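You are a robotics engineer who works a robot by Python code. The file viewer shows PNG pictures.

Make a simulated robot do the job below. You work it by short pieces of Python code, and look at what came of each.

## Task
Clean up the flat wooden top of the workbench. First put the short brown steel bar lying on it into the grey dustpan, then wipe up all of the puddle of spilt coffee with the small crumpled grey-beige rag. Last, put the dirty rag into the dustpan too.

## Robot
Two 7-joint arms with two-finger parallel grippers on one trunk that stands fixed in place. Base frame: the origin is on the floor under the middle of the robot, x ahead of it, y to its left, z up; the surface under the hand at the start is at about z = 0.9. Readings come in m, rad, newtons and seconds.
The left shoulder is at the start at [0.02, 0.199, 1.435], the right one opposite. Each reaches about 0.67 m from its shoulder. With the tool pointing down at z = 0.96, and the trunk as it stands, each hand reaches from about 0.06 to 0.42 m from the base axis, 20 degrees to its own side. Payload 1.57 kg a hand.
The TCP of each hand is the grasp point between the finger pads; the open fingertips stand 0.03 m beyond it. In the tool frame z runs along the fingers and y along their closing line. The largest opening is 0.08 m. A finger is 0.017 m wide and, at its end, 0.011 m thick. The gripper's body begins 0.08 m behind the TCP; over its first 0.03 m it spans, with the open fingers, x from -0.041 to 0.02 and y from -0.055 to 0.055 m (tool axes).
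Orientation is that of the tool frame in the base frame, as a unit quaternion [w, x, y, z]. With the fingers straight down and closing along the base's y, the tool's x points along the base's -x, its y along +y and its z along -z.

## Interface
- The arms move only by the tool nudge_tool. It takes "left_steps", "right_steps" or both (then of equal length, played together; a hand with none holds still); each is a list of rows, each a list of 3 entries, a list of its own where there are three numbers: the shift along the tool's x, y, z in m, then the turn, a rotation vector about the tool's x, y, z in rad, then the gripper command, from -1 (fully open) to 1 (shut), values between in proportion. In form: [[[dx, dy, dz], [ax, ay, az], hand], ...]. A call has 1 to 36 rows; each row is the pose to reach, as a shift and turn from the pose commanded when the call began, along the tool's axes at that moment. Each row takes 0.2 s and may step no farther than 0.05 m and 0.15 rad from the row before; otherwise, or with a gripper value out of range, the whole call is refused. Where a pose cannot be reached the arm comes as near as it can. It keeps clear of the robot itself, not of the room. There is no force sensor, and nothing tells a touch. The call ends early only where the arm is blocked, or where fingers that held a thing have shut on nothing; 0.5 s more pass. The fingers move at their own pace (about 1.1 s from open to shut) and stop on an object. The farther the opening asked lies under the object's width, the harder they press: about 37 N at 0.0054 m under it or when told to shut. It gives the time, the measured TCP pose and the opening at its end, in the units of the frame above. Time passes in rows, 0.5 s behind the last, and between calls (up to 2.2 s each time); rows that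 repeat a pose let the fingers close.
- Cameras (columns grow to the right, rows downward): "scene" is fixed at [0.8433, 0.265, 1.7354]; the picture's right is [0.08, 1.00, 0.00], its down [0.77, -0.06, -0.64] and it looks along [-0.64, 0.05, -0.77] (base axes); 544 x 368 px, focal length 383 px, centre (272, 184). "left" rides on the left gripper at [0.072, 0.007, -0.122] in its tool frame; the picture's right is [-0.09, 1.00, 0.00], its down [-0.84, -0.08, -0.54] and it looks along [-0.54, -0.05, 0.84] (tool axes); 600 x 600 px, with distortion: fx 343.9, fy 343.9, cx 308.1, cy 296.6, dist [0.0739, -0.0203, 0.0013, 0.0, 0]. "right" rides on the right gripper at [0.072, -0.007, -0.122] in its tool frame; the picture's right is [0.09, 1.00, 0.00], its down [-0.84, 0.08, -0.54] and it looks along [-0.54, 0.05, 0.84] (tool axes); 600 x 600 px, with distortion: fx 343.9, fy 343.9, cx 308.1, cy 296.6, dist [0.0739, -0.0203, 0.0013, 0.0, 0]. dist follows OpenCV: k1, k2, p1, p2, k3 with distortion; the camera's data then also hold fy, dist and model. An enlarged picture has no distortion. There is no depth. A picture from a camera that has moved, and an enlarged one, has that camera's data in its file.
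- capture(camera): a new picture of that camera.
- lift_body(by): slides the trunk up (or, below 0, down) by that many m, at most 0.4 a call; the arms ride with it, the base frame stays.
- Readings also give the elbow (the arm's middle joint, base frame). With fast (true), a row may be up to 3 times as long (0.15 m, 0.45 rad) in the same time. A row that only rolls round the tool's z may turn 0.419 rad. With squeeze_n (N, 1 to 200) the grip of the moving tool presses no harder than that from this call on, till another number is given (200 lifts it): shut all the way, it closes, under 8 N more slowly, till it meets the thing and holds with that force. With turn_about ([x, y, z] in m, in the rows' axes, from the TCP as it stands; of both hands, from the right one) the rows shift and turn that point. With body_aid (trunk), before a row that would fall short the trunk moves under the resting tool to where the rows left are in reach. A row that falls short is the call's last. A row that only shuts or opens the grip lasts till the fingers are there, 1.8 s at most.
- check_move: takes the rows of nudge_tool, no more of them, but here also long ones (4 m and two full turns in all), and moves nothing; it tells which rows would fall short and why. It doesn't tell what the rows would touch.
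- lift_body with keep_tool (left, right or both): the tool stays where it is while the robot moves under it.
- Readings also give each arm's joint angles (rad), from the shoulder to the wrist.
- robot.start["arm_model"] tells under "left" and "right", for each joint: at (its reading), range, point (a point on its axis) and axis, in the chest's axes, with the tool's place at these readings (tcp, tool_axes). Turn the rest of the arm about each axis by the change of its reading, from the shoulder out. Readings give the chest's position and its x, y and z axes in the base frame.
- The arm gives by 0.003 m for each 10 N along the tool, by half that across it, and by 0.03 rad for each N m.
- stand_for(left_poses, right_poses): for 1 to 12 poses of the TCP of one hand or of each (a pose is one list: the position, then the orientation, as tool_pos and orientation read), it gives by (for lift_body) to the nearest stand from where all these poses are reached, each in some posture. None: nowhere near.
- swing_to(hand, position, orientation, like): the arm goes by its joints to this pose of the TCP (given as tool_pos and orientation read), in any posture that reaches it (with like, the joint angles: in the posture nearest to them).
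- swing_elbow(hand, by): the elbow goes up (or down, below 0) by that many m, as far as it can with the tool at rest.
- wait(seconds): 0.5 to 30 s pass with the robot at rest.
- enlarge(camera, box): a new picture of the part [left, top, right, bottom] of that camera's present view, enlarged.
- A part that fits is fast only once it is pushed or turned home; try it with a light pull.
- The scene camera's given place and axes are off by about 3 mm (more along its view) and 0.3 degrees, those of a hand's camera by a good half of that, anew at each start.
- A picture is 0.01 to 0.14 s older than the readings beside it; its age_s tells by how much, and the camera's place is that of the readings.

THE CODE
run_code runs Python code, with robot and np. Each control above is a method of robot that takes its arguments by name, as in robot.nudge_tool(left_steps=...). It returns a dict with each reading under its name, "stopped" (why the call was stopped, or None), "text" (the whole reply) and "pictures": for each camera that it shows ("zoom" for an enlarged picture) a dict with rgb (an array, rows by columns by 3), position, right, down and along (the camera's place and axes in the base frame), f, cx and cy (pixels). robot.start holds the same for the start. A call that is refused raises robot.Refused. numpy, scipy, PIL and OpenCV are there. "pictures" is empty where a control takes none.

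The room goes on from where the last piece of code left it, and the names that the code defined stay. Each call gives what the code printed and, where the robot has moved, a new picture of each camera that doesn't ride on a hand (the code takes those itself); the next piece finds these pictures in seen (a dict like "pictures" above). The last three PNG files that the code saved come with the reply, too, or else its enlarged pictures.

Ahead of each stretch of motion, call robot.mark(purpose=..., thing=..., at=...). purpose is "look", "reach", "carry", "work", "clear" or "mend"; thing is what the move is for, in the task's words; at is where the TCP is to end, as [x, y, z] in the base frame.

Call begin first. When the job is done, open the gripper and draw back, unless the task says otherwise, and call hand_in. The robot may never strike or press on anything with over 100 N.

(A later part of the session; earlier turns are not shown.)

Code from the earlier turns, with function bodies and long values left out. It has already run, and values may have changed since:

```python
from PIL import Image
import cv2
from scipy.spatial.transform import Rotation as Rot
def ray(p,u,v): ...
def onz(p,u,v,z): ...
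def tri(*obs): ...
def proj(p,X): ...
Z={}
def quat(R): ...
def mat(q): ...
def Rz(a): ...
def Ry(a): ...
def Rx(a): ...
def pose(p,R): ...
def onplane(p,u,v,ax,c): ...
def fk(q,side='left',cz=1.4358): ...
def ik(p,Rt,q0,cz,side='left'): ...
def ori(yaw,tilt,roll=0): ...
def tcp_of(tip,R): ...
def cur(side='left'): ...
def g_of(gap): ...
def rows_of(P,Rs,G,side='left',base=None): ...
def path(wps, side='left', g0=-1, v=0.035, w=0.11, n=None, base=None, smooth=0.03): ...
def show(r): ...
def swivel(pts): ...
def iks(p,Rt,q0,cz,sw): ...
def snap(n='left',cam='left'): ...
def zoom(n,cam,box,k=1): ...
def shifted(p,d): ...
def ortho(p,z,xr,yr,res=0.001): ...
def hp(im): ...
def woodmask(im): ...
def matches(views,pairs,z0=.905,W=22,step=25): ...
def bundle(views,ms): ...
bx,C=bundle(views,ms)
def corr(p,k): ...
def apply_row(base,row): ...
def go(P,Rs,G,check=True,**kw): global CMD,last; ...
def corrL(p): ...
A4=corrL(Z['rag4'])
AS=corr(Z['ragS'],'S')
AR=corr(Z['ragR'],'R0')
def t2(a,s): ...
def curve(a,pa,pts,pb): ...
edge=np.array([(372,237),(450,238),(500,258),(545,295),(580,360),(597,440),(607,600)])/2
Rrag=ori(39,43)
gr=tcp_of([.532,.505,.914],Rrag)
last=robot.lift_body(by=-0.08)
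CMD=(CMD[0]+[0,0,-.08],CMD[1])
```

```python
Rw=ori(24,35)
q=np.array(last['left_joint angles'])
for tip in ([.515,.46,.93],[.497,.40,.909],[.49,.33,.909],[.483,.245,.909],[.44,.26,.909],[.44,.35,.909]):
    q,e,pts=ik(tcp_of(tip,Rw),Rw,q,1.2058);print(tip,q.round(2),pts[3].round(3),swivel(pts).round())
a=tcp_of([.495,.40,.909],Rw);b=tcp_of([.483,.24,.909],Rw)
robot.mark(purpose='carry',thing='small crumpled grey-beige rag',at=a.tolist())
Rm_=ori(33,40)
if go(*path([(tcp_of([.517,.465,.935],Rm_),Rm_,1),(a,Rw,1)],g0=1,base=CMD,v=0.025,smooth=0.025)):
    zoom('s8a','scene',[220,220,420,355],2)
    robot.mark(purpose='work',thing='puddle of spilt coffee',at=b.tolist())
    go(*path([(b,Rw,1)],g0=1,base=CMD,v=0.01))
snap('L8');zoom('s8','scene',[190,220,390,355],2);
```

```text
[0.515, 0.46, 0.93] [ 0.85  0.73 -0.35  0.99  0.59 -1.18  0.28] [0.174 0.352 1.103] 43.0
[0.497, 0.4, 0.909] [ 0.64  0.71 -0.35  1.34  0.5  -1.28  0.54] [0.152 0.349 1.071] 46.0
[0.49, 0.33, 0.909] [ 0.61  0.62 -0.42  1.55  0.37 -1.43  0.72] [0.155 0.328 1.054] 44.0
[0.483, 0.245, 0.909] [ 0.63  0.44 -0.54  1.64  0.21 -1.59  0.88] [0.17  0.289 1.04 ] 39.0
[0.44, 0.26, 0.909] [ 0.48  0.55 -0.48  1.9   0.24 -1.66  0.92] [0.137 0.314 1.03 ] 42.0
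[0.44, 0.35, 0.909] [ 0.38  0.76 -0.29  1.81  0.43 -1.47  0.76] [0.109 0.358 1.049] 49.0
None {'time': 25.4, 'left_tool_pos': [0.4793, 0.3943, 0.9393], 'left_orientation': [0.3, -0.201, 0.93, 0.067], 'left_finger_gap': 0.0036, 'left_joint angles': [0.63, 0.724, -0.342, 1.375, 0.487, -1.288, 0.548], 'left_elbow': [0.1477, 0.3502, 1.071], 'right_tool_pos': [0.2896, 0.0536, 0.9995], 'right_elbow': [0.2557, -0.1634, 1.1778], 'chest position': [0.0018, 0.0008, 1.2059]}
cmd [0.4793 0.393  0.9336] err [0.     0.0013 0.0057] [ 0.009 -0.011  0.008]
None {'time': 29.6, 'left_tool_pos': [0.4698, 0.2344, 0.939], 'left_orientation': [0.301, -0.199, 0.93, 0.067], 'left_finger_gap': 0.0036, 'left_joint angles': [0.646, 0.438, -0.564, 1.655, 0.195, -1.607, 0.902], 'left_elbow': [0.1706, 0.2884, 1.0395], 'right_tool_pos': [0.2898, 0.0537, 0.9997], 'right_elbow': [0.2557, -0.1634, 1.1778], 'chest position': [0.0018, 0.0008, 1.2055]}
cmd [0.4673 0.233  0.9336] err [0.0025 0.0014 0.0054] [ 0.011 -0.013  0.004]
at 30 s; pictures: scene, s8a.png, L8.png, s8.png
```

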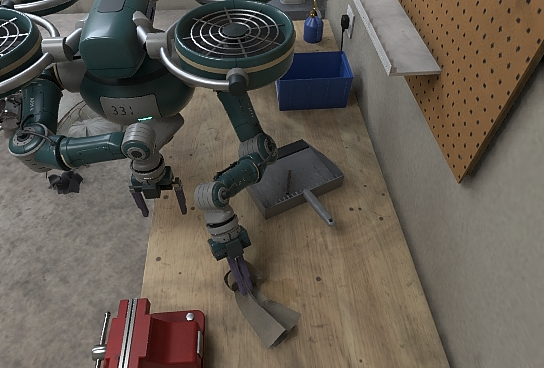

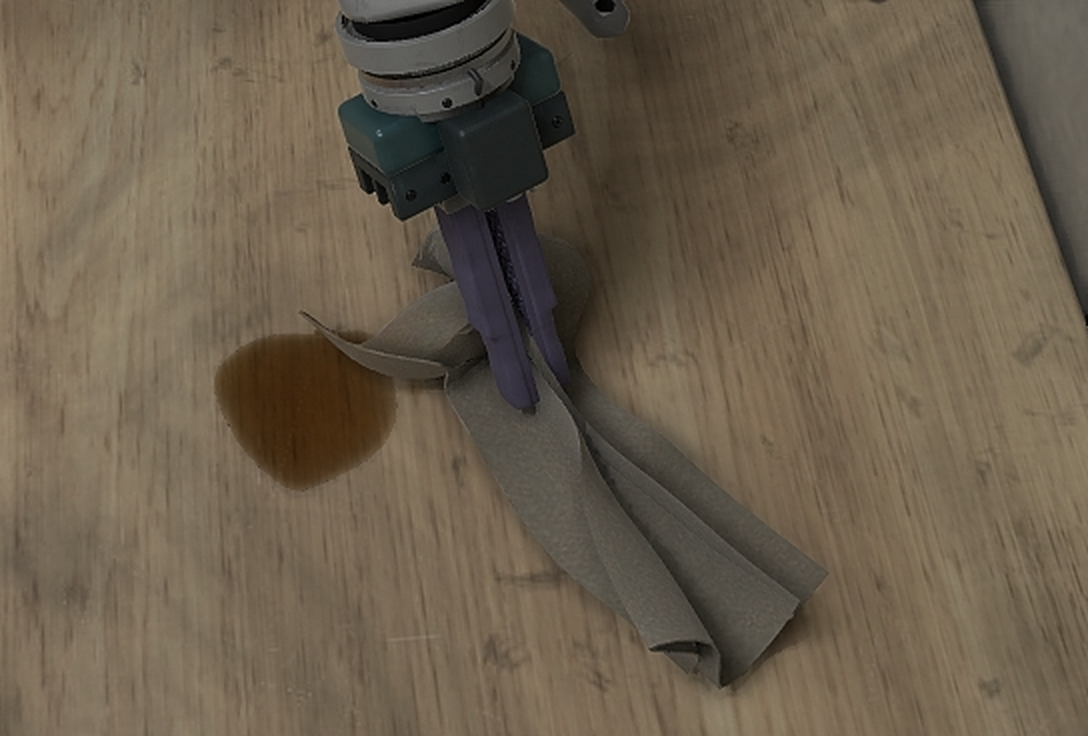

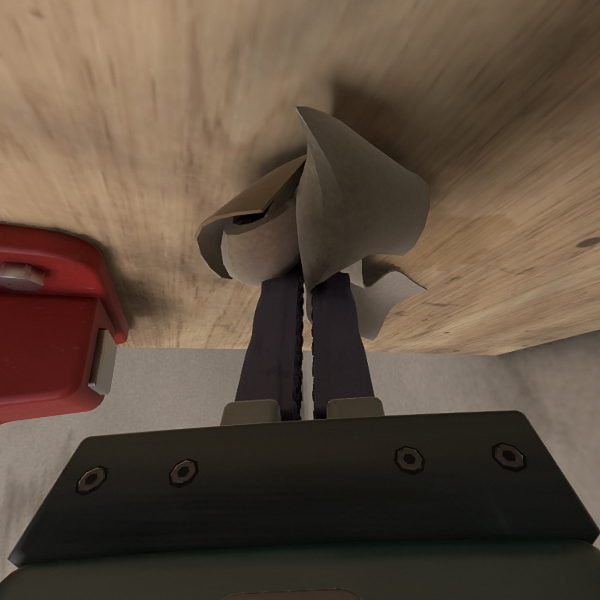

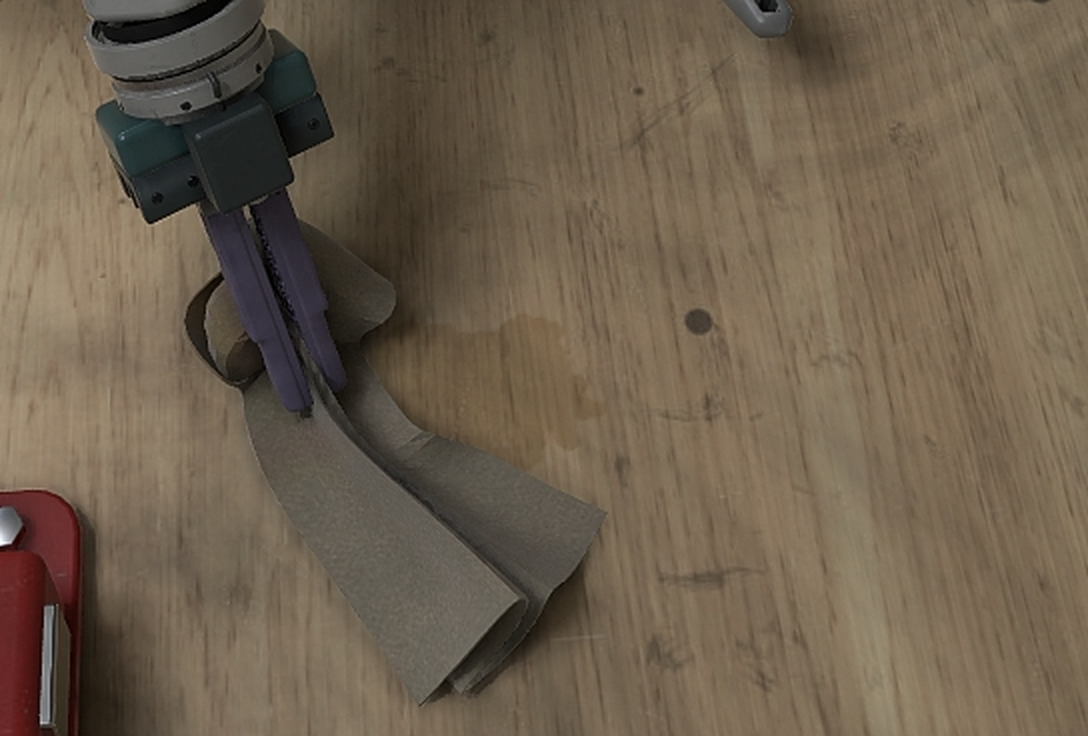

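```python
zw=.9095
def W(x,y,z=None,R_=None):
    R_=Rw if R_ is None else R_
    return (tcp_of([x,y,zw if z is None else z],R_),R_,1)
wp=[W(.462,.245),W(.46,.36),W(.468,.41)]
robot.mark(purpose='work',thing='puddle of spilt coffee',at=wp[-1][0].tolist())
go(*path(wp,g0=1,base=CMD,v=0.012,smooth=0.012))
snap('L9');zoom('s9','scene',[190,220,390,355],2);zoom('p9','scene',[245,260,315,330],2);
```

```text
None {'time': 33.8, 'left_tool_pos': [0.4533, 0.401, 0.9391], 'left_orientation': [0.3, -0.197, 0.931, 0.061], 'left_finger_gap': 0.0036, 'left_joint angles': [0.503, 0.822, -0.291, 1.529, 0.555, -1.302, 0.59], 'left_elbow': [0.1254, 0.3695, 1.07], 'right_tool_pos': [0.2909, 0.052, 0.9996], 'right_elbow': [0.2552, -0.1633, 1.179], 'chest position': [0.0002, 0.0006, 1.2057]}
cmd [0.4523 0.403  0.9341] err [ 0.001 -0.002  0.005] [ 0.    -0.012 -0.003]
at 34 s; pictures: scene, L9.png, s9.png, p9.png
```

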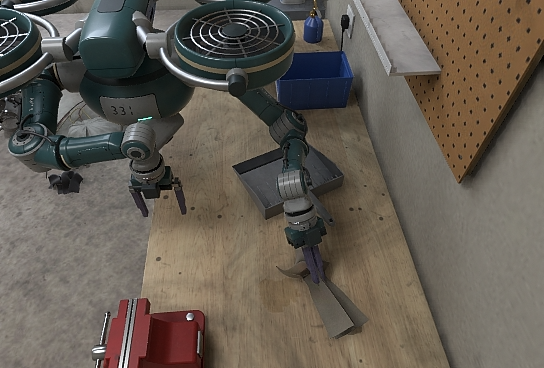

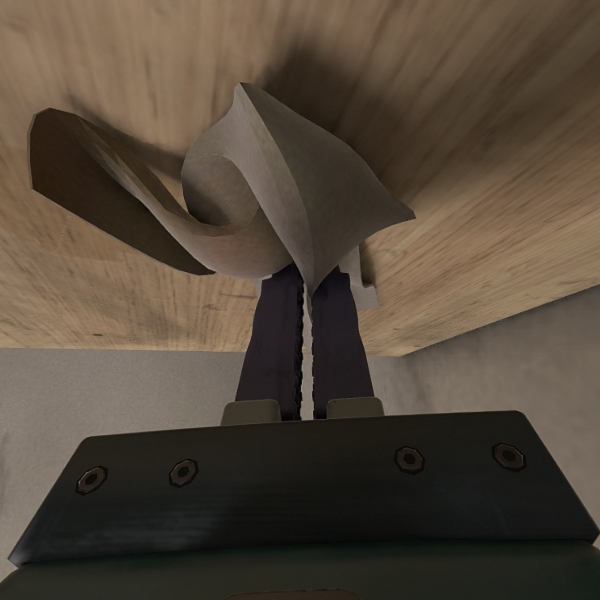

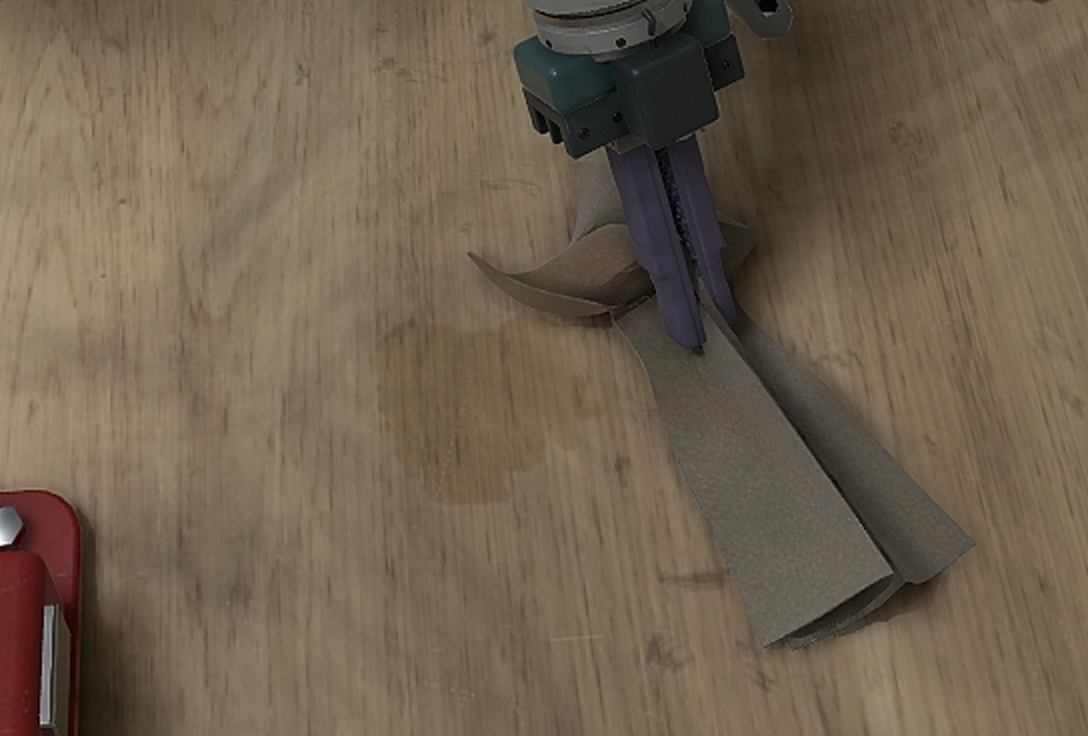

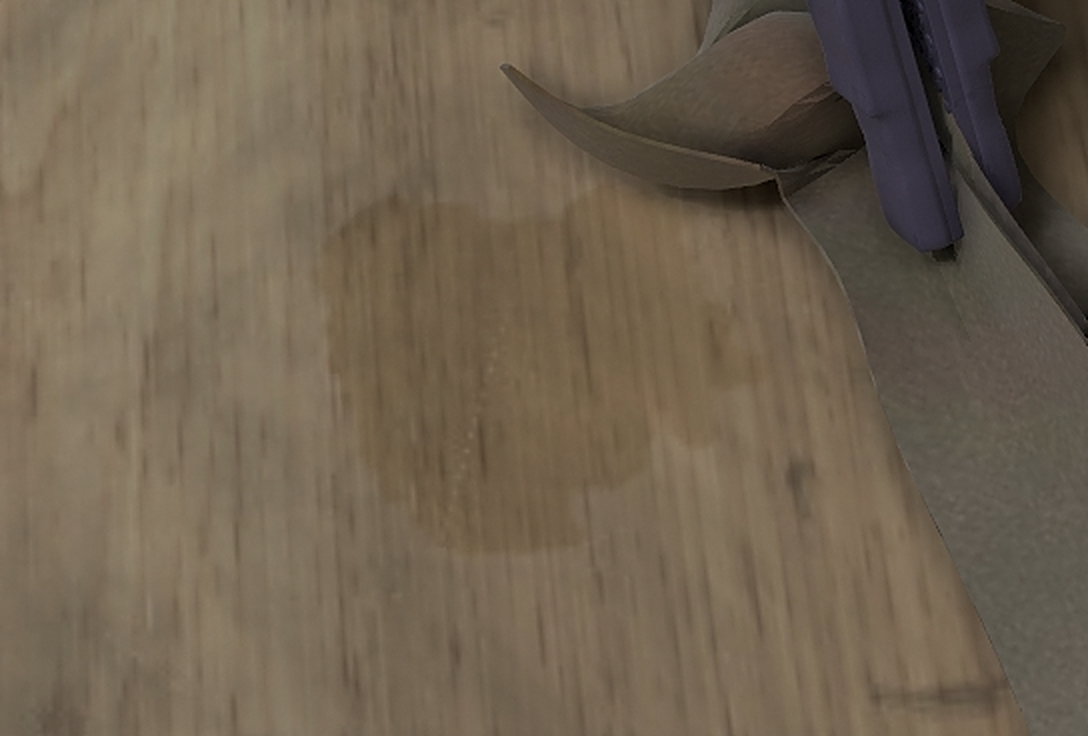

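```python
def tint(p,xr=(.38,.62),yr=(.18,.44)):
    o=ortho(corr(p,'S'),.902,xr,yr).astype('f4')+1
    o=cv2.GaussianBlur(o,(0,0),1.5);return np.log(o[...,0]/o[...,2])
def panel(names,fn='tint.png'):
    ims=[]
    for n in names:
        t=tint(Z[n]);ref=np.median(t[150:175,20:50]) if n!='s8' else np.median(t[150:175,20:50])
        print(n,'ref',ref.round(3),'in',[np.median(t[i:i+10,j:j+10]).round(3) for i,j in ((85,125),(85,145),(105,125),(105,145),(100,100),(130,115))],'out',[np.median(t[i:i+10,j:j+10]).round(3) for i,j in ((130,165),(100,60),(160,115))])
        im=cv2.applyColorMap(np.clip((t-.25)/.6*255,0,255).astype('u1'),cv2.COLORMAP_TURBO)[...,::-1]
        ims.append(cv2.resize(im,None,fx=2,fy=2))
    Image.fromarray(np.hstack(ims)).save(fn)
panel(['s8','s9'])
```

```text
s8 ref 0.303 in [np.float32(0.475), np.float32(0.477), np.float32(0.478), np.float32(0.484), np.float32(0.473), np.float32(0.178)] out [np.float32(0.377), np.float32(0.123), np.float32(0.157)]
s9 ref 0.305 in [np.float32(0.442), np.float32(0.447), np.float32(0.452), np.float32(0.459), np.float32(0.453), np.float32(0.446)] out [np.float32(0.368), np.float32(0.305), np.float32(0.35)]
at 34 s; pictures: tint.png
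```

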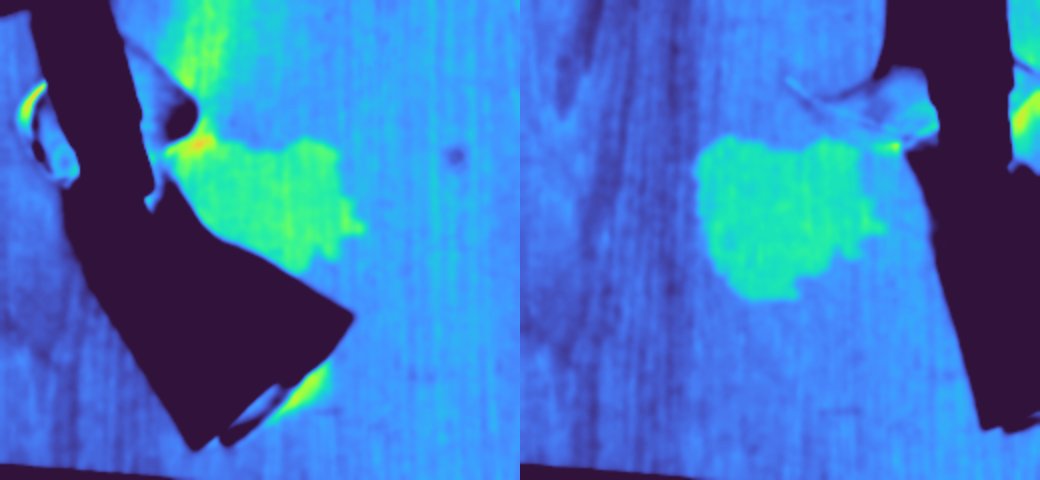

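```python
zoom('s10','scene',[190,220,390,355],2)
last=robot.wait(seconds=3);print(last['time'])
zoom('s11','scene',[190,220,390,355],2)
panel(['s9','s10','s11'])
```

```text
37.0
s9 ref 0.305 in [np.float32(0.442), np.float32(0.447), np.float32(0.452), np.float32(0.459), np.float32(0.453), np.float32(0.446)] out [np.float32(0.368), np.float32(0.305), np.float32(0.35)]
s10 ref 0.305 in [np.float32(0.446), np.float32(0.447), np.float32(0.454), np.float32(0.464), np.float32(0.45), np.float32(0.448)] out [np.float32(0.365), np.float32(0.304), np.float32(0.348)]
s11 ref 0.305 in [np.float32(0.43), np.float32(0.433), np.float32(0.437), np.float32(0.447), np.float32(0.432), np.float32(0.431)] out [np.float32(0.366), np.float32(0.304), np.float32(0.35)]
at 37 s; pictures: scene, s10.png, s11.png, tint.png
```

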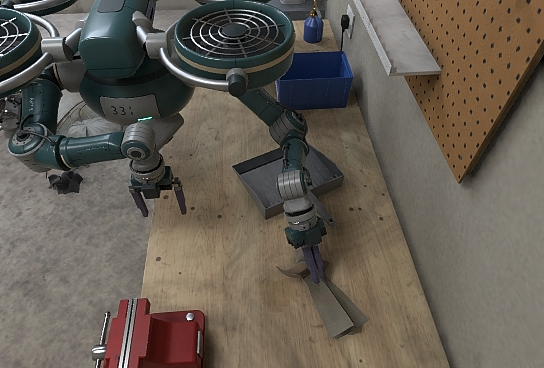

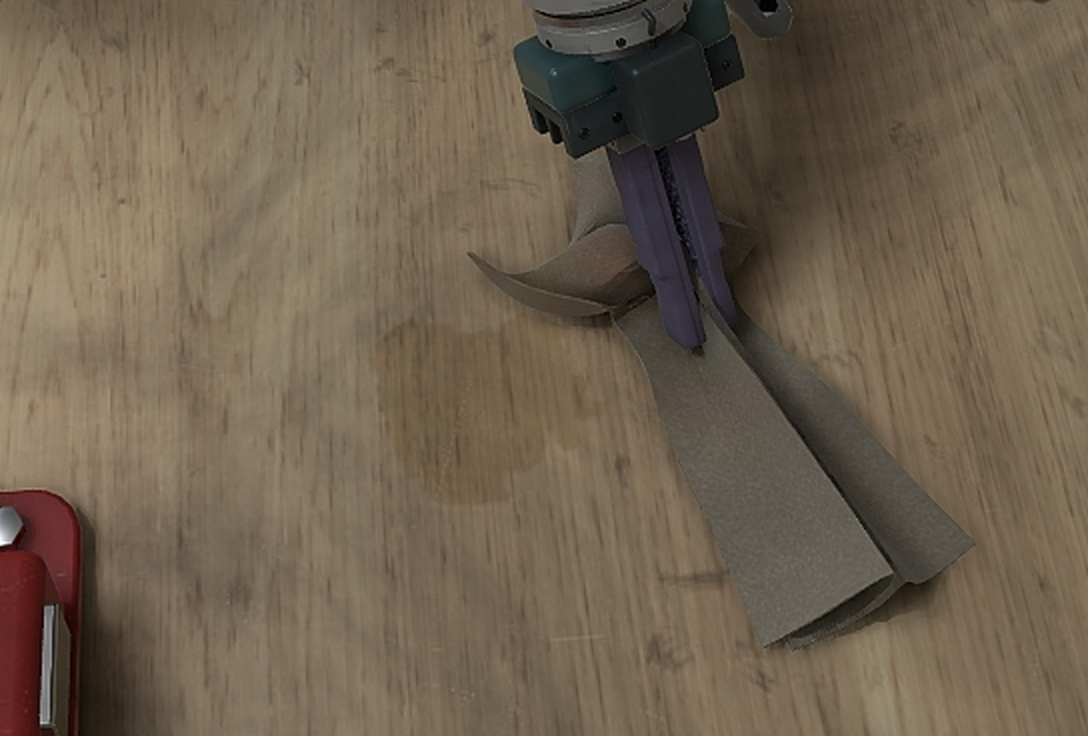

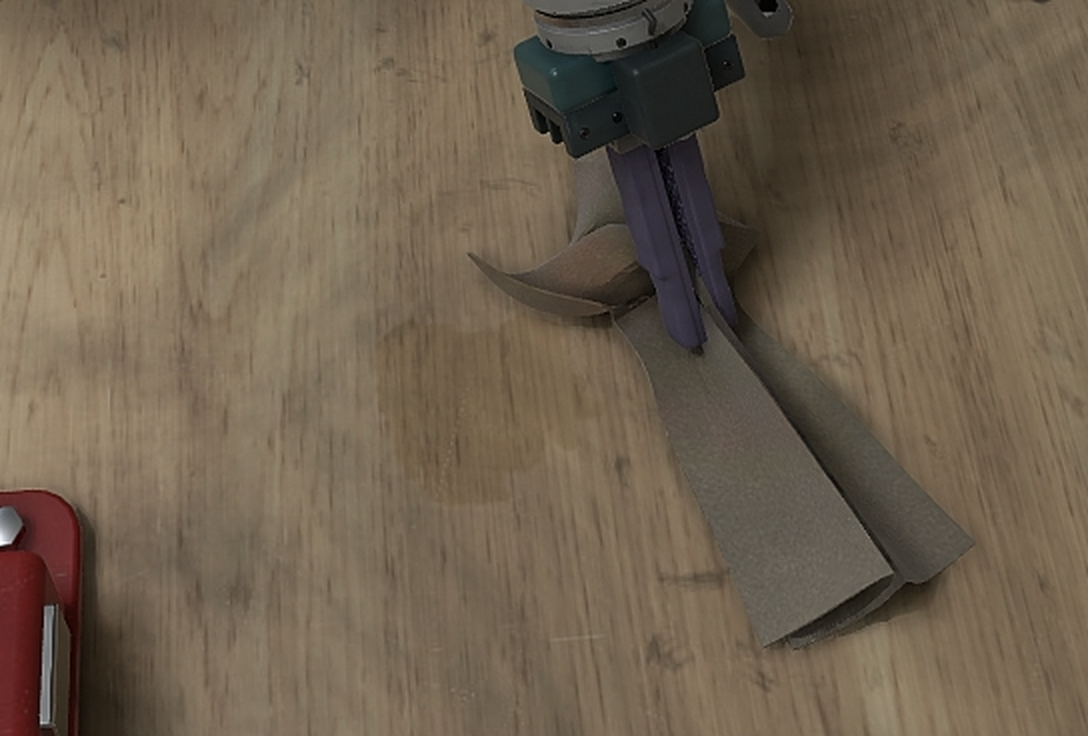

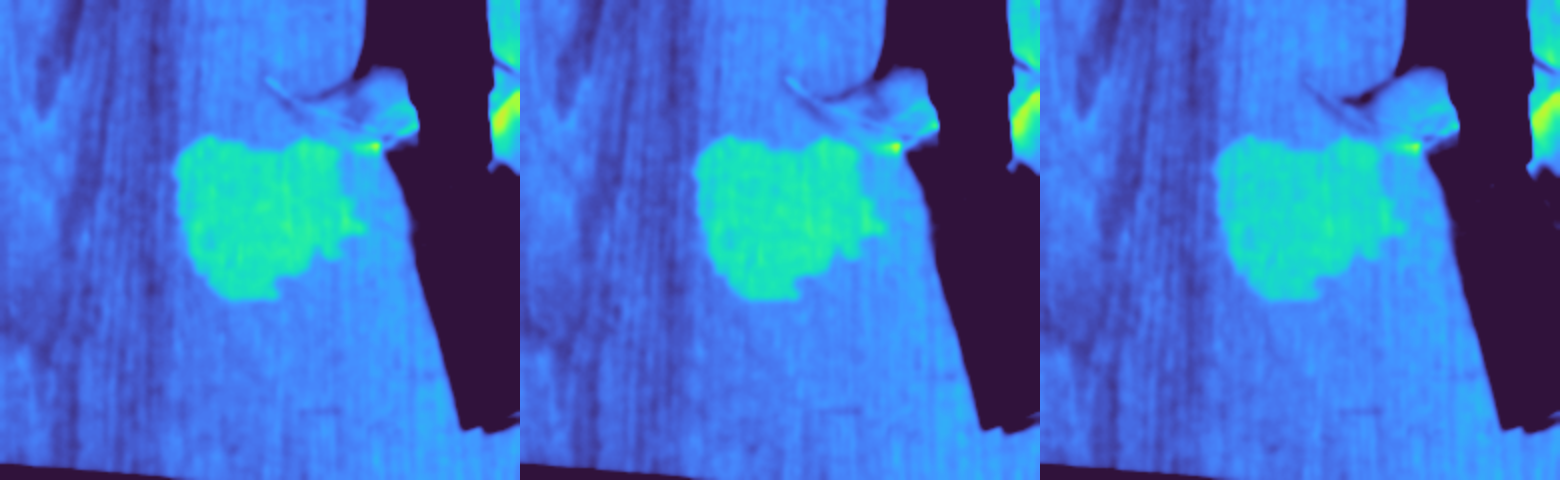

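```python
robot.mark(purpose='carry',thing='dirty rag',at=[.16,.33,.96])
last=robot.lift_body(by=0.22);show(last);CMD=(CMD[0]+[0,0,.22],CMD[1]);print(CMD[0])
snap('L12');zoom('s12','scene',[230,130,430,330],2);snap('R12','right');
```

```text
None {'time': 40.0, 'left_tool_pos': [0.4527, 0.4043, 1.1544], 'left_orientation': [0.295, -0.199, 0.932, 0.064], 'left_finger_gap': 0.0036, 'left_joint angles': [0.508, 0.824, -0.307, 1.506, 0.555, -1.29, 0.592], 'left_elbow': [0.1232, 0.3691, 1.2936], 'right_tool_pos': [0.2899, 0.053, 1.2185], 'right_elbow': [0.2546, -0.1648, 1.3963], 'chest position': [-0.0002, 0.0009, 1.4251]}
[0.45228036 0.40300116 1.15407456]
at 41 s; pictures: scene, L12.png, s12.png, R12.png
```

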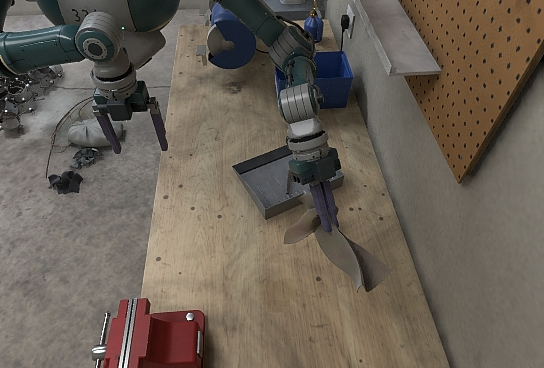

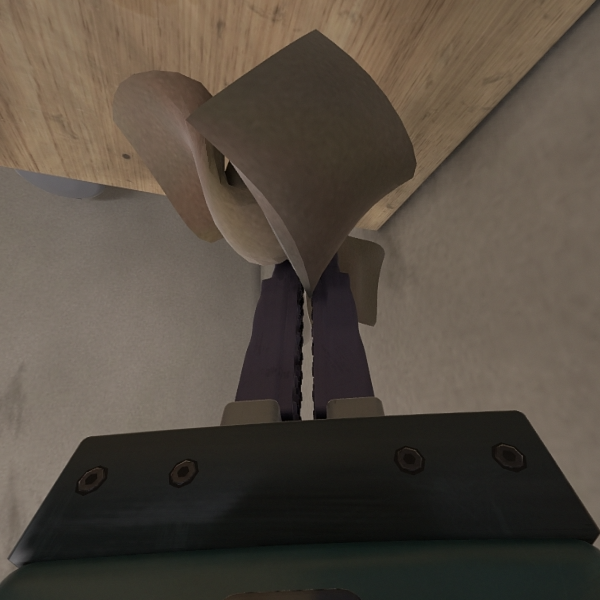

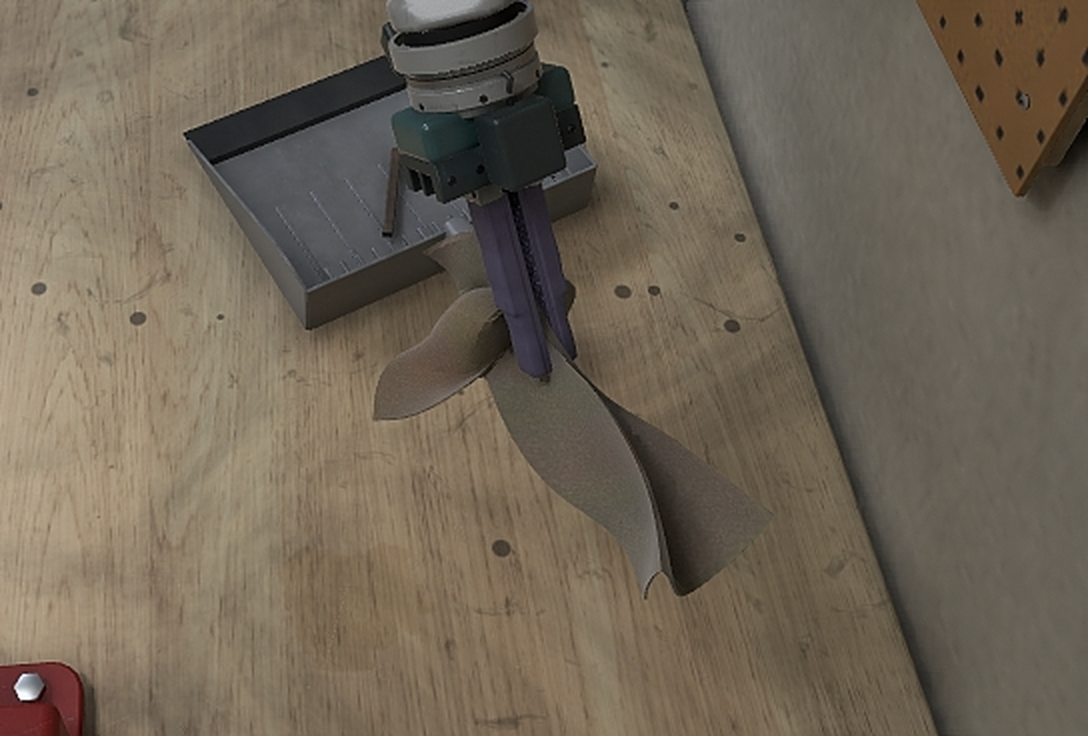

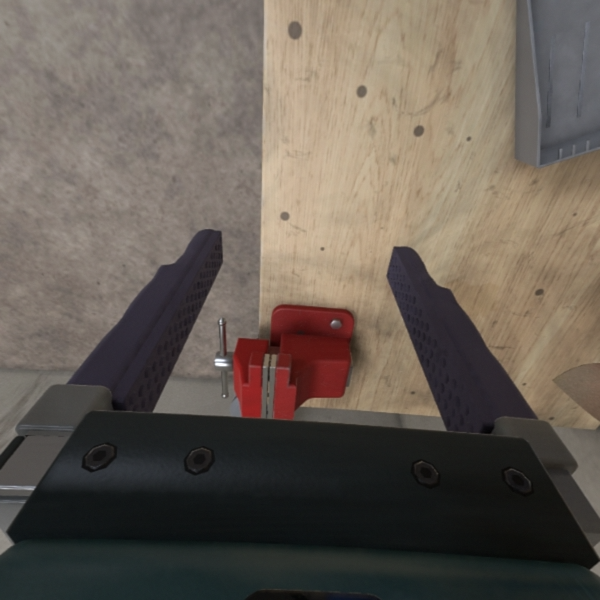

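```python
LL=corrL(Z['L12']);SS=corr(Z['s12'],'S');tip=cur()[0]+.03*cur()[1][:,2]
for nm,a,b in (('far-left',(376,325),(775,515)),('far-left2',(384,248),(775,515)),('near',(188,120),(424,251)),('tail',(210,241),(375,418)),('tail2',(112,105),(375,418))):
    X,e=tri((LL,*a),(SS,b[0]/2,b[1]/2));print(nm,X,e,(Rz(-24)@(X-tip)).round(3))
for b in ((775,515),(680,595),(645,598)):
    print([(Rz(-24)@(onz(SS,b[0]/2,b[1]/2,h)-tip)).round(3) for h in (1.13,1.10,1.07)])
zoom('p12','scene',[235,250,335,340],2);zoom('w12','scene',[150,200,450,368],2)
t=tint(Z['w12'],(.33,.68),(.12,.62));Image.fromarray(cv2.resize(cv2.applyColorMap(np.clip((t-.25)/.6*255,0,255).astype('u1'),cv2.COLORMAP_TURBO)[...,::-1],None,fx=2,fy=2)).save('tint.png')
```

```text
far-left [0.5588 0.4985 1.1321] [0.0003, 0.0003] [0.118 0.043 0.002]
far-left2 [0.5367 0.511  1.076 ] [0.0092, 0.0092] [ 0.103  0.063 -0.054]
near [0.3974 0.3521 1.14  ] [0.0008, 0.0008] [-0.089 -0.025  0.01 ]
tail [0.4827 0.3408 1.1187] [0.0222, 0.0222] [-0.016 -0.07  -0.011]
tail2 [0.4586 0.3209 1.0758] [0.0014, 0.0014] [-0.046 -0.079 -0.054]
[array([0.117, 0.044, 0.   ]), array([ 0.109,  0.061, -0.03 ]), array([ 0.101,  0.077, -0.06 ])]
[array([ 0.128, -0.019,  0.   ]), array([ 0.12 , -0.006, -0.03 ]), array([ 0.112,  0.007, -0.06 ])]
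[array([ 0.121, -0.034,  0.   ]), array([ 0.113, -0.022, -0.03 ]), array([ 0.105, -0.009, -0.06 ])]
at 41 s; pictures: p12.png, w12.png, tint.png
```

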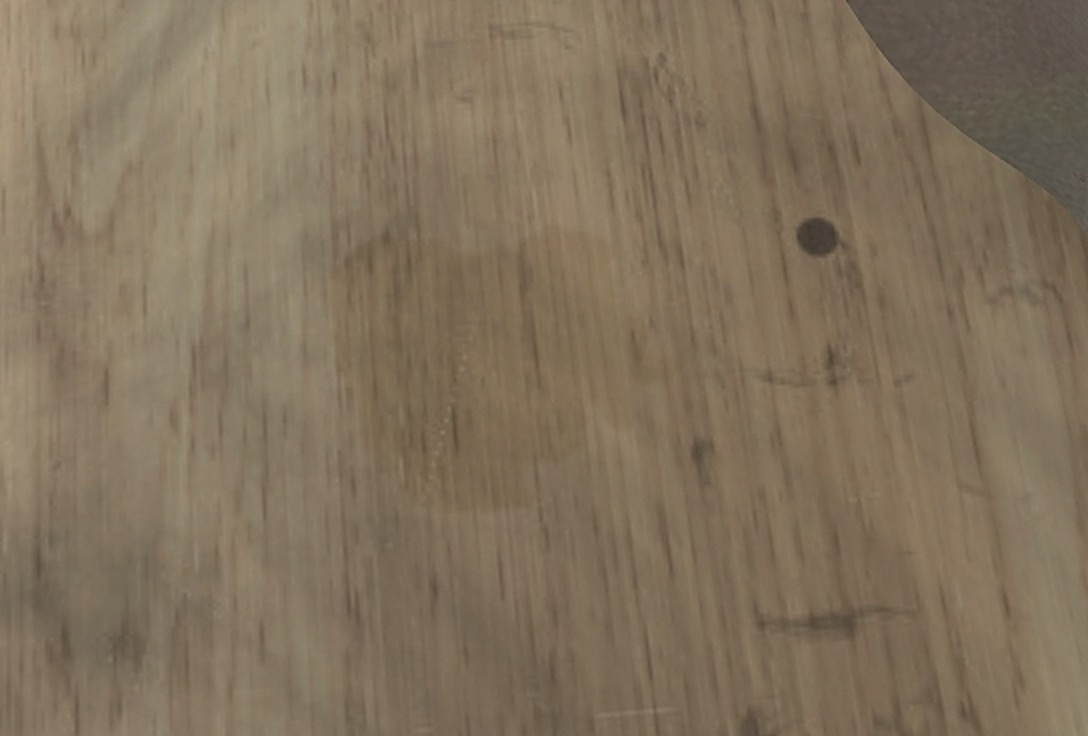

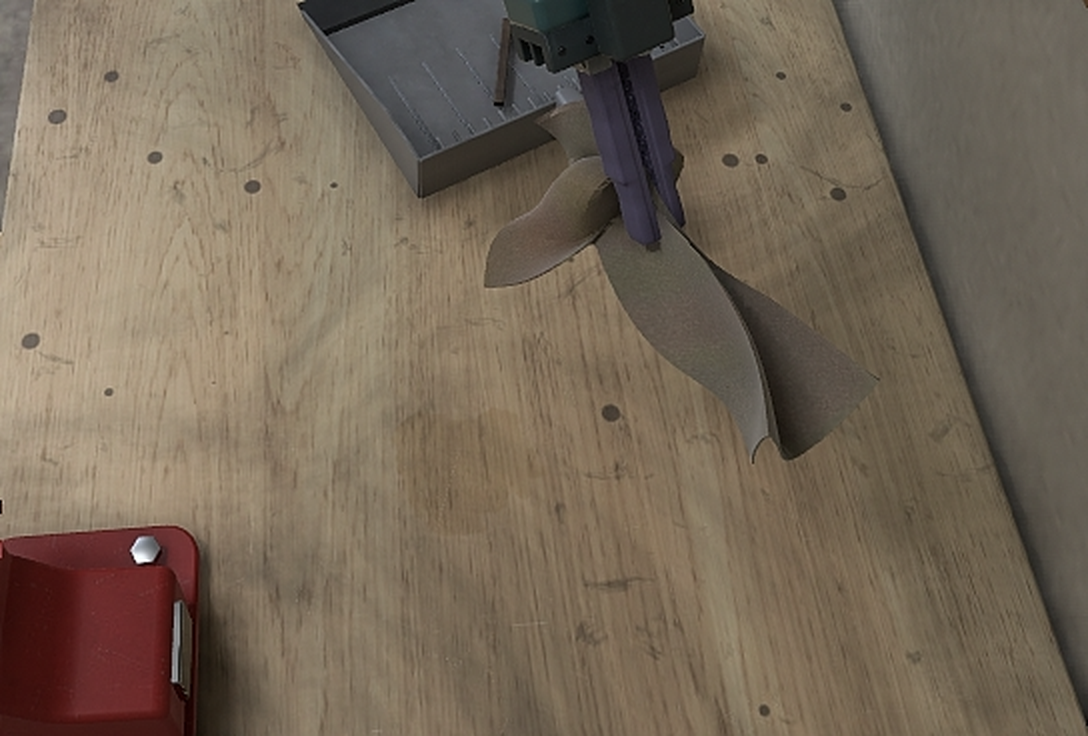

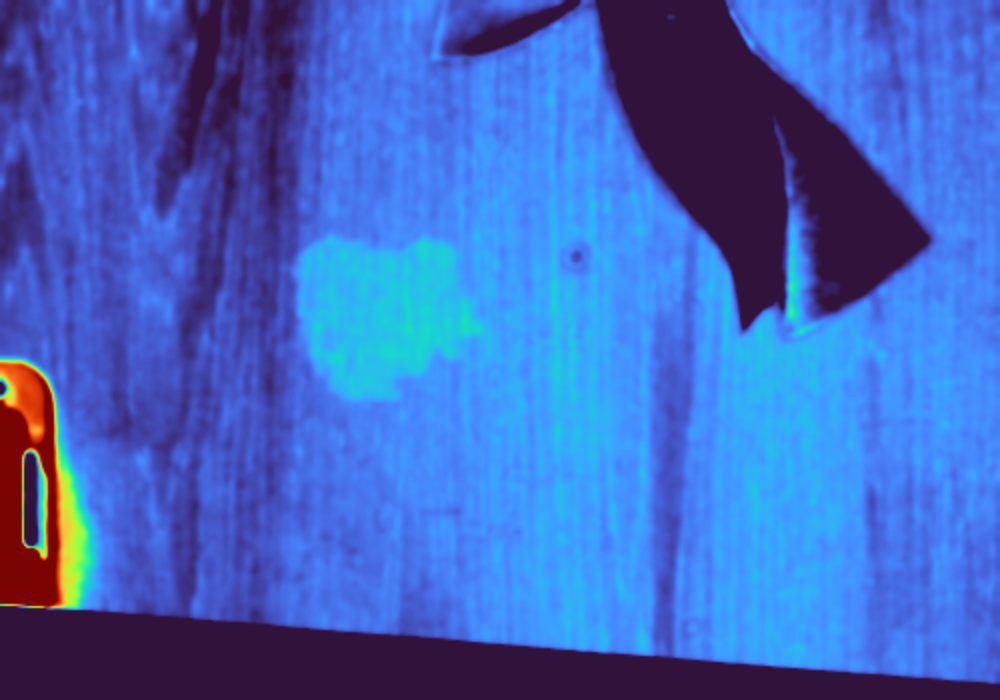

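```python
B=np.array([.2328,.4067]);U=np.array([-.915,-.403]);V=np.array([-.403,.915])
held=np.array([(.118,.043),(.125,-.015),(.117,-.028),(-.089,-.025),(-.046,-.079),(-.06,.035),(.06,-.04),(-.075,-.06)])
free=np.array([(-.097,-.062),(-.038,.051),(.088,-.082),(.129,.021)])
for nm,pts in (('held',held),('both',np.r_[held,free])):
  for yaw in range(20,141,10):
    w=pts@Rz(yaw)[:2,:2].T;u=w@U;v=w@V
    print(nm,yaw,'u span %.3f v span %.3f'%(np.ptp(u),np.ptp(v)),'tip',(B+U*(.02-u.min())-V*(v.max()+v.min())/2).round(3))
```

```text
held 20 u span 0.214 v span 0.115 tip [0.094 0.366]
held 30 u span 0.212 v span 0.139 tip [0.094 0.361]
held 40 u span 0.203 v span 0.163 tip [0.098 0.355]
held 50 u span 0.188 v span 0.182 tip [0.106 0.351]
held 60 u span 0.180 v span 0.197 tip [0.115 0.349]
held 70 u span 0.168 v span 0.211 tip [0.126 0.349]
held 80 u span 0.151 v span 0.218 tip [0.139 0.351]
held 90 u span 0.129 v span 0.218 tip [0.154 0.354]
held 100 u span 0.114 v span 0.217 tip [0.161 0.357]
held 110 u span 0.115 v span 0.214 tip [0.152 0.353]
held 120 u span 0.139 v span 0.212 tip [0.146 0.347]
held 130 u span 0.163 v span 0.203 tip [0.143 0.342]
held 140 u span 0.182 v span 0.188 tip [0.141 0.339]
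both 20 u span 0.231 v span 0.141 tip [0.089 0.362]
both 30 u span 0.216 v span 0.139 tip [0.094 0.361]
both 40 u span 0.203 v span 0.163 tip [0.098 0.355]
both 50 u span 0.188 v span 0.189 tip [0.104 0.354]
both 60 u span 0.189 v span 0.212 tip [0.105 0.352]
both 70 u span 0.187 v span 0.228 tip [0.105 0.349]
both 80 u span 0.181 v span 0.237 tip [0.109 0.348]
both 90 u span 0.172 v span 0.240 tip [0.116 0.348]
both 100 u span 0.159 v span 0.239 tip [0.127 0.348]
both 110 u span 0.141 v span 0.231 tip [0.14 0.35]
both 120 u span 0.139 v span 0.216 tip [0.145 0.348]
both 130 u span 0.163 v span 0.203 tip [0.143 0.342]
both 140 u span 0.189 v span 0.188 tip [0.134 0.336]
at 41 s; pictures: none, as the robot has not moved
```

```python
Rp=ori(120,30);Rm_=ori(85,30)
wp=[(tcp_of([.26,.385,1.075],Rm_),Rm_,1),(tcp_of([.14,.348,1.04],Rp),Rp,1),(tcp_of([.142,.348,.933],Rp),Rp,1)]
P,Rs,G=path(wp,g0=1,base=CMD,v=0.028,w=0.11,smooth=0.025)
q=np.array(last['left_joint angles'])
for p,R_ in list(zip(P,Rs))[::3]:
    q,e,pts=ik(p,R_,q,1.425);print((p+.03*R_[:,2]).round(3),q.round(2),round(e,4),pts[3].round(2),pts[5].round(2))
robot.mark(purpose='carry',thing='dirty rag',at=wp[-1][0].tolist())
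go(P,Rs,G)
snap('L13');zoom('s13','scene',[210,120,370,240],2);
```

```text
[0.46  0.409 1.127] [ 0.47  0.83 -0.29  1.56  0.53 -1.32  0.66] 0.0 [0.12 0.37 1.29] [0.34 0.35 1.32]
[0.4   0.403 1.111] [ 0.28  0.8  -0.22  1.81  0.35 -1.56  1.05] 0.0 [0.09 0.37 1.27] [0.3  0.31 1.31]
[0.336 0.396 1.095] [ 0.14  0.72 -0.18  1.97  0.21 -1.8   1.35] 0.0 [0.07 0.35 1.25] [0.28 0.28 1.3 ]
[0.272 0.387 1.078] [ 0.07  0.8  -0.28  2.07  0.28 -1.96  1.81] 0.0 [0.06 0.37 1.26] [0.25 0.27 1.29]
[0.208 0.37  1.06 ] [ 0.16  1.03 -0.64  2.14  0.59 -1.96  2.5 ] 0.0 [0.06 0.4  1.29] [0.23 0.25 1.27]
[0.147 0.35  1.038] [ 0.07  1.04 -0.69  2.17  0.68 -1.96  2.92] 0.0 [0.05 0.4  1.29] [0.21 0.25 1.25]
[0.141 0.348 0.963] [ 0.05  0.9  -0.81  1.87  0.51 -1.75  2.88] 0.0 [0.05 0.37 1.26] [0.2  0.24 1.17]
None {'time': 45.4, 'left_tool_pos': [0.1489, 0.3357, 0.9586], 'left_orientation': [-0.129, 0.835, -0.485, -0.224], 'left_finger_gap': 0.0035, 'left_joint angles': [-0.026, 0.77, -0.705, 1.719, 0.382, -1.689, 2.765], 'left_elbow': [0.0354, 0.3527, 1.2405], 'right_tool_pos': [0.2891, 0.053, 1.2182], 'right_elbow': [0.2546, -0.1648, 1.3963], 'chest position': [-0.0005, -0.0003, 1.4259]}
cmd [0.1495 0.335  0.959 ] err [-0.0006  0.0007 -0.0004] [-0.001  0.001 -0.005]
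at 46 s; pictures: scene, L13.png, s13.png
```

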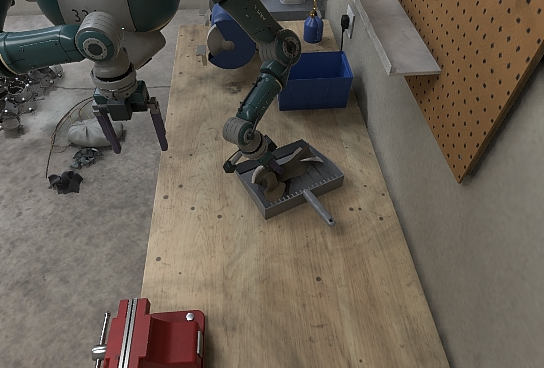

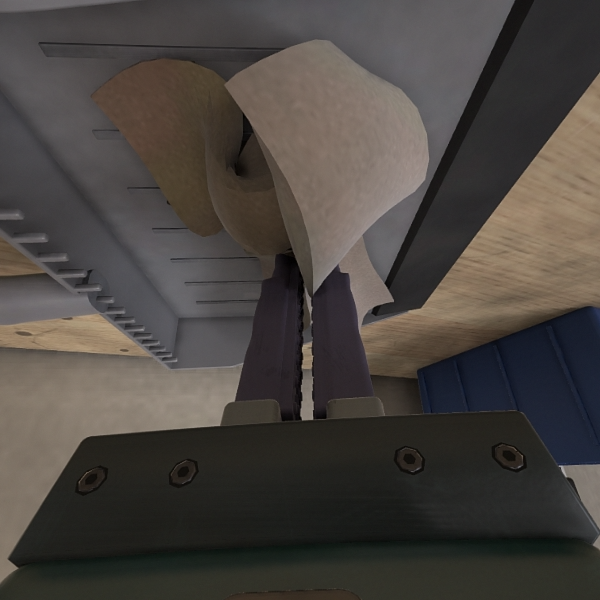

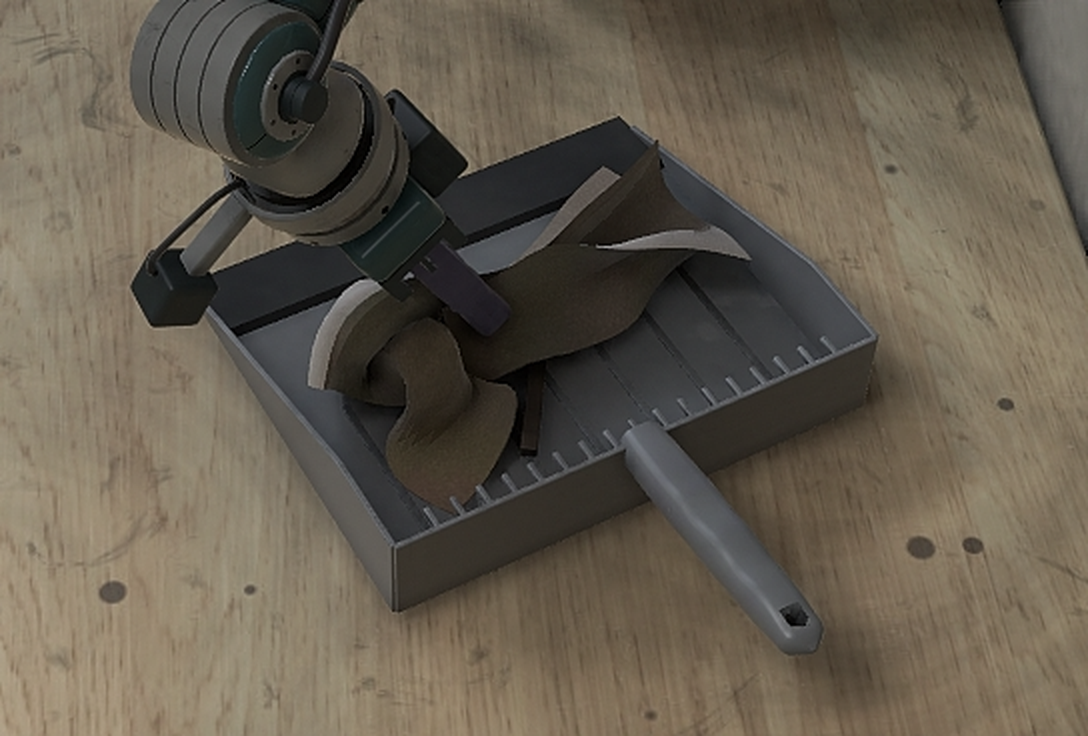

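```python
t1=np.array([.156,.354,.926])
robot.mark(purpose='carry',thing='dirty rag',at=tcp_of(t1,Rp).tolist())
go(*path([(tcp_of(t1,Rp),Rp,1)],g0=1,base=CMD,n=2))
Re=ori(75,22)
wp=[(tcp_of(t1-0.07*Rp[:,2]+[0,0,.02],Rp),Rp,-1),(tcp_of([.25,.36,1.10],Re),Re,-1)]
P,Rs,G=path(wp,g0=g_of(.05),base=CMD,v=0.025,w=0.11,smooth=0.025)
robot.mark(purpose='clear',thing='dirty rag',at=wp[-1][0].tolist())
go([CMD[0]]+P,[CMD[1]]+Rs,[g_of(.05)]+list(G))
snap('L14');zoom('s14','scene',[210,120,370,240],2);
```

```text
None {'time': 46.9, 'left_tool_pos': [0.163, 0.3416, 0.9523], 'left_orientation': [-0.13, 0.836, -0.483, -0.226], 'left_finger_gap': 0.0035, 'left_joint angles': [0.024, 0.738, -0.705, 1.625, 0.384, -1.66, 2.716], 'left_elbow': [0.0455, 0.3478, 1.2378], 'right_tool_pos': [0.2892, 0.053, 1.2182], 'right_elbow': [0.2546, -0.1648, 1.3963], 'chest position': [-0.0005, -0.0003, 1.4259]}
cmd [0.1635 0.341  0.952 ] err [-0.0005  0.0006  0.0003] [ 0.003  0.003 -0.   ]
None {'time': 51.3, 'left_tool_pos': [0.2465, 0.3496, 1.1291], 'left_orientation': [0.152, -0.598, 0.778, 0.116], 'left_finger_gap': 0.0797, 'left_joint angles': [0.208, 1.229, -0.546, 2.269, 0.778, -1.756, 2.114], 'left_elbow': [0.0624, 0.4188, 1.3384], 'right_tool_pos': [0.2892, 0.0529, 1.2182], 'right_elbow': [0.2546, -0.1648, 1.3963], 'chest position': [0.0, 0.0012, 1.4263]}
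cmd [0.2471 0.3491 1.1278] err [-0.0006  0.0005  0.0013] [ 0.001 -0.001  0.001]
at 51 s; pictures: scene, L14.png, s14.png
```

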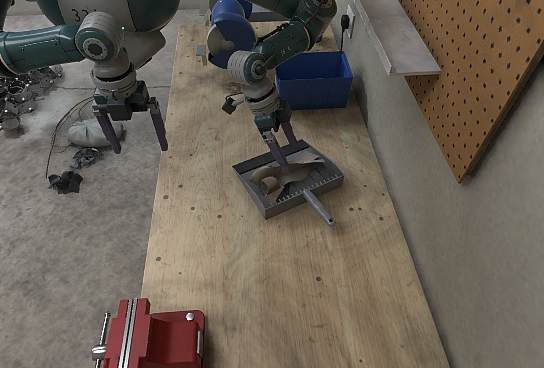

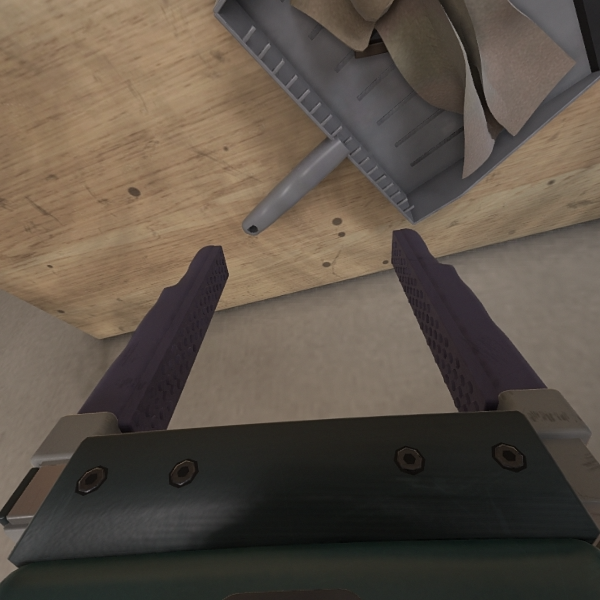

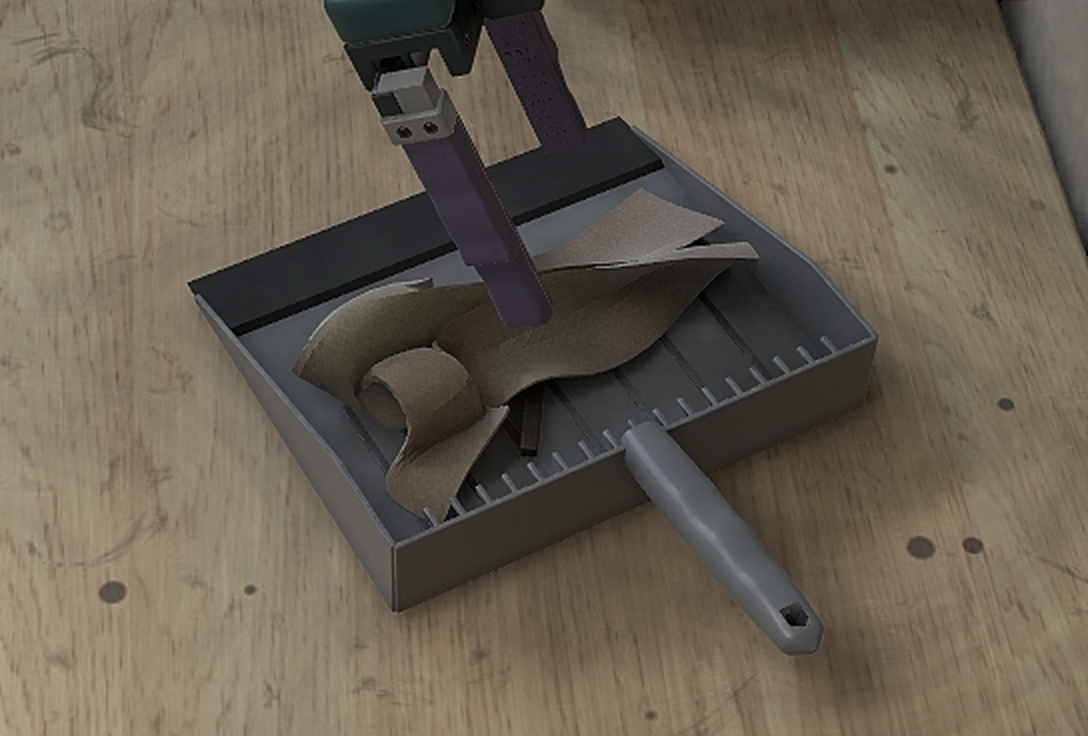

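```python
zoom('s15','scene',[190,220,390,355],2);zoom('w15','scene',[140,130,460,368],2)
panel(['s11','s15'])
```

```text
s11 ref 0.305 in [np.float32(0.43), np.float32(0.433), np.float32(0.437), np.float32(0.447), np.float32(0.432), np.float32(0.431)] out [np.float32(0.366), np.float32(0.304), np.float32(0.35)]
s15 ref 0.294 in [np.float32(0.366), np.float32(0.373), np.float32(0.368), np.float32(0.379), np.float32(0.36), np.float32(0.366)] out [np.float32(0.364), np.float32(0.289), np.float32(0.347)]
at 51 s; pictures: s15.png, w15.png, tint.png
```

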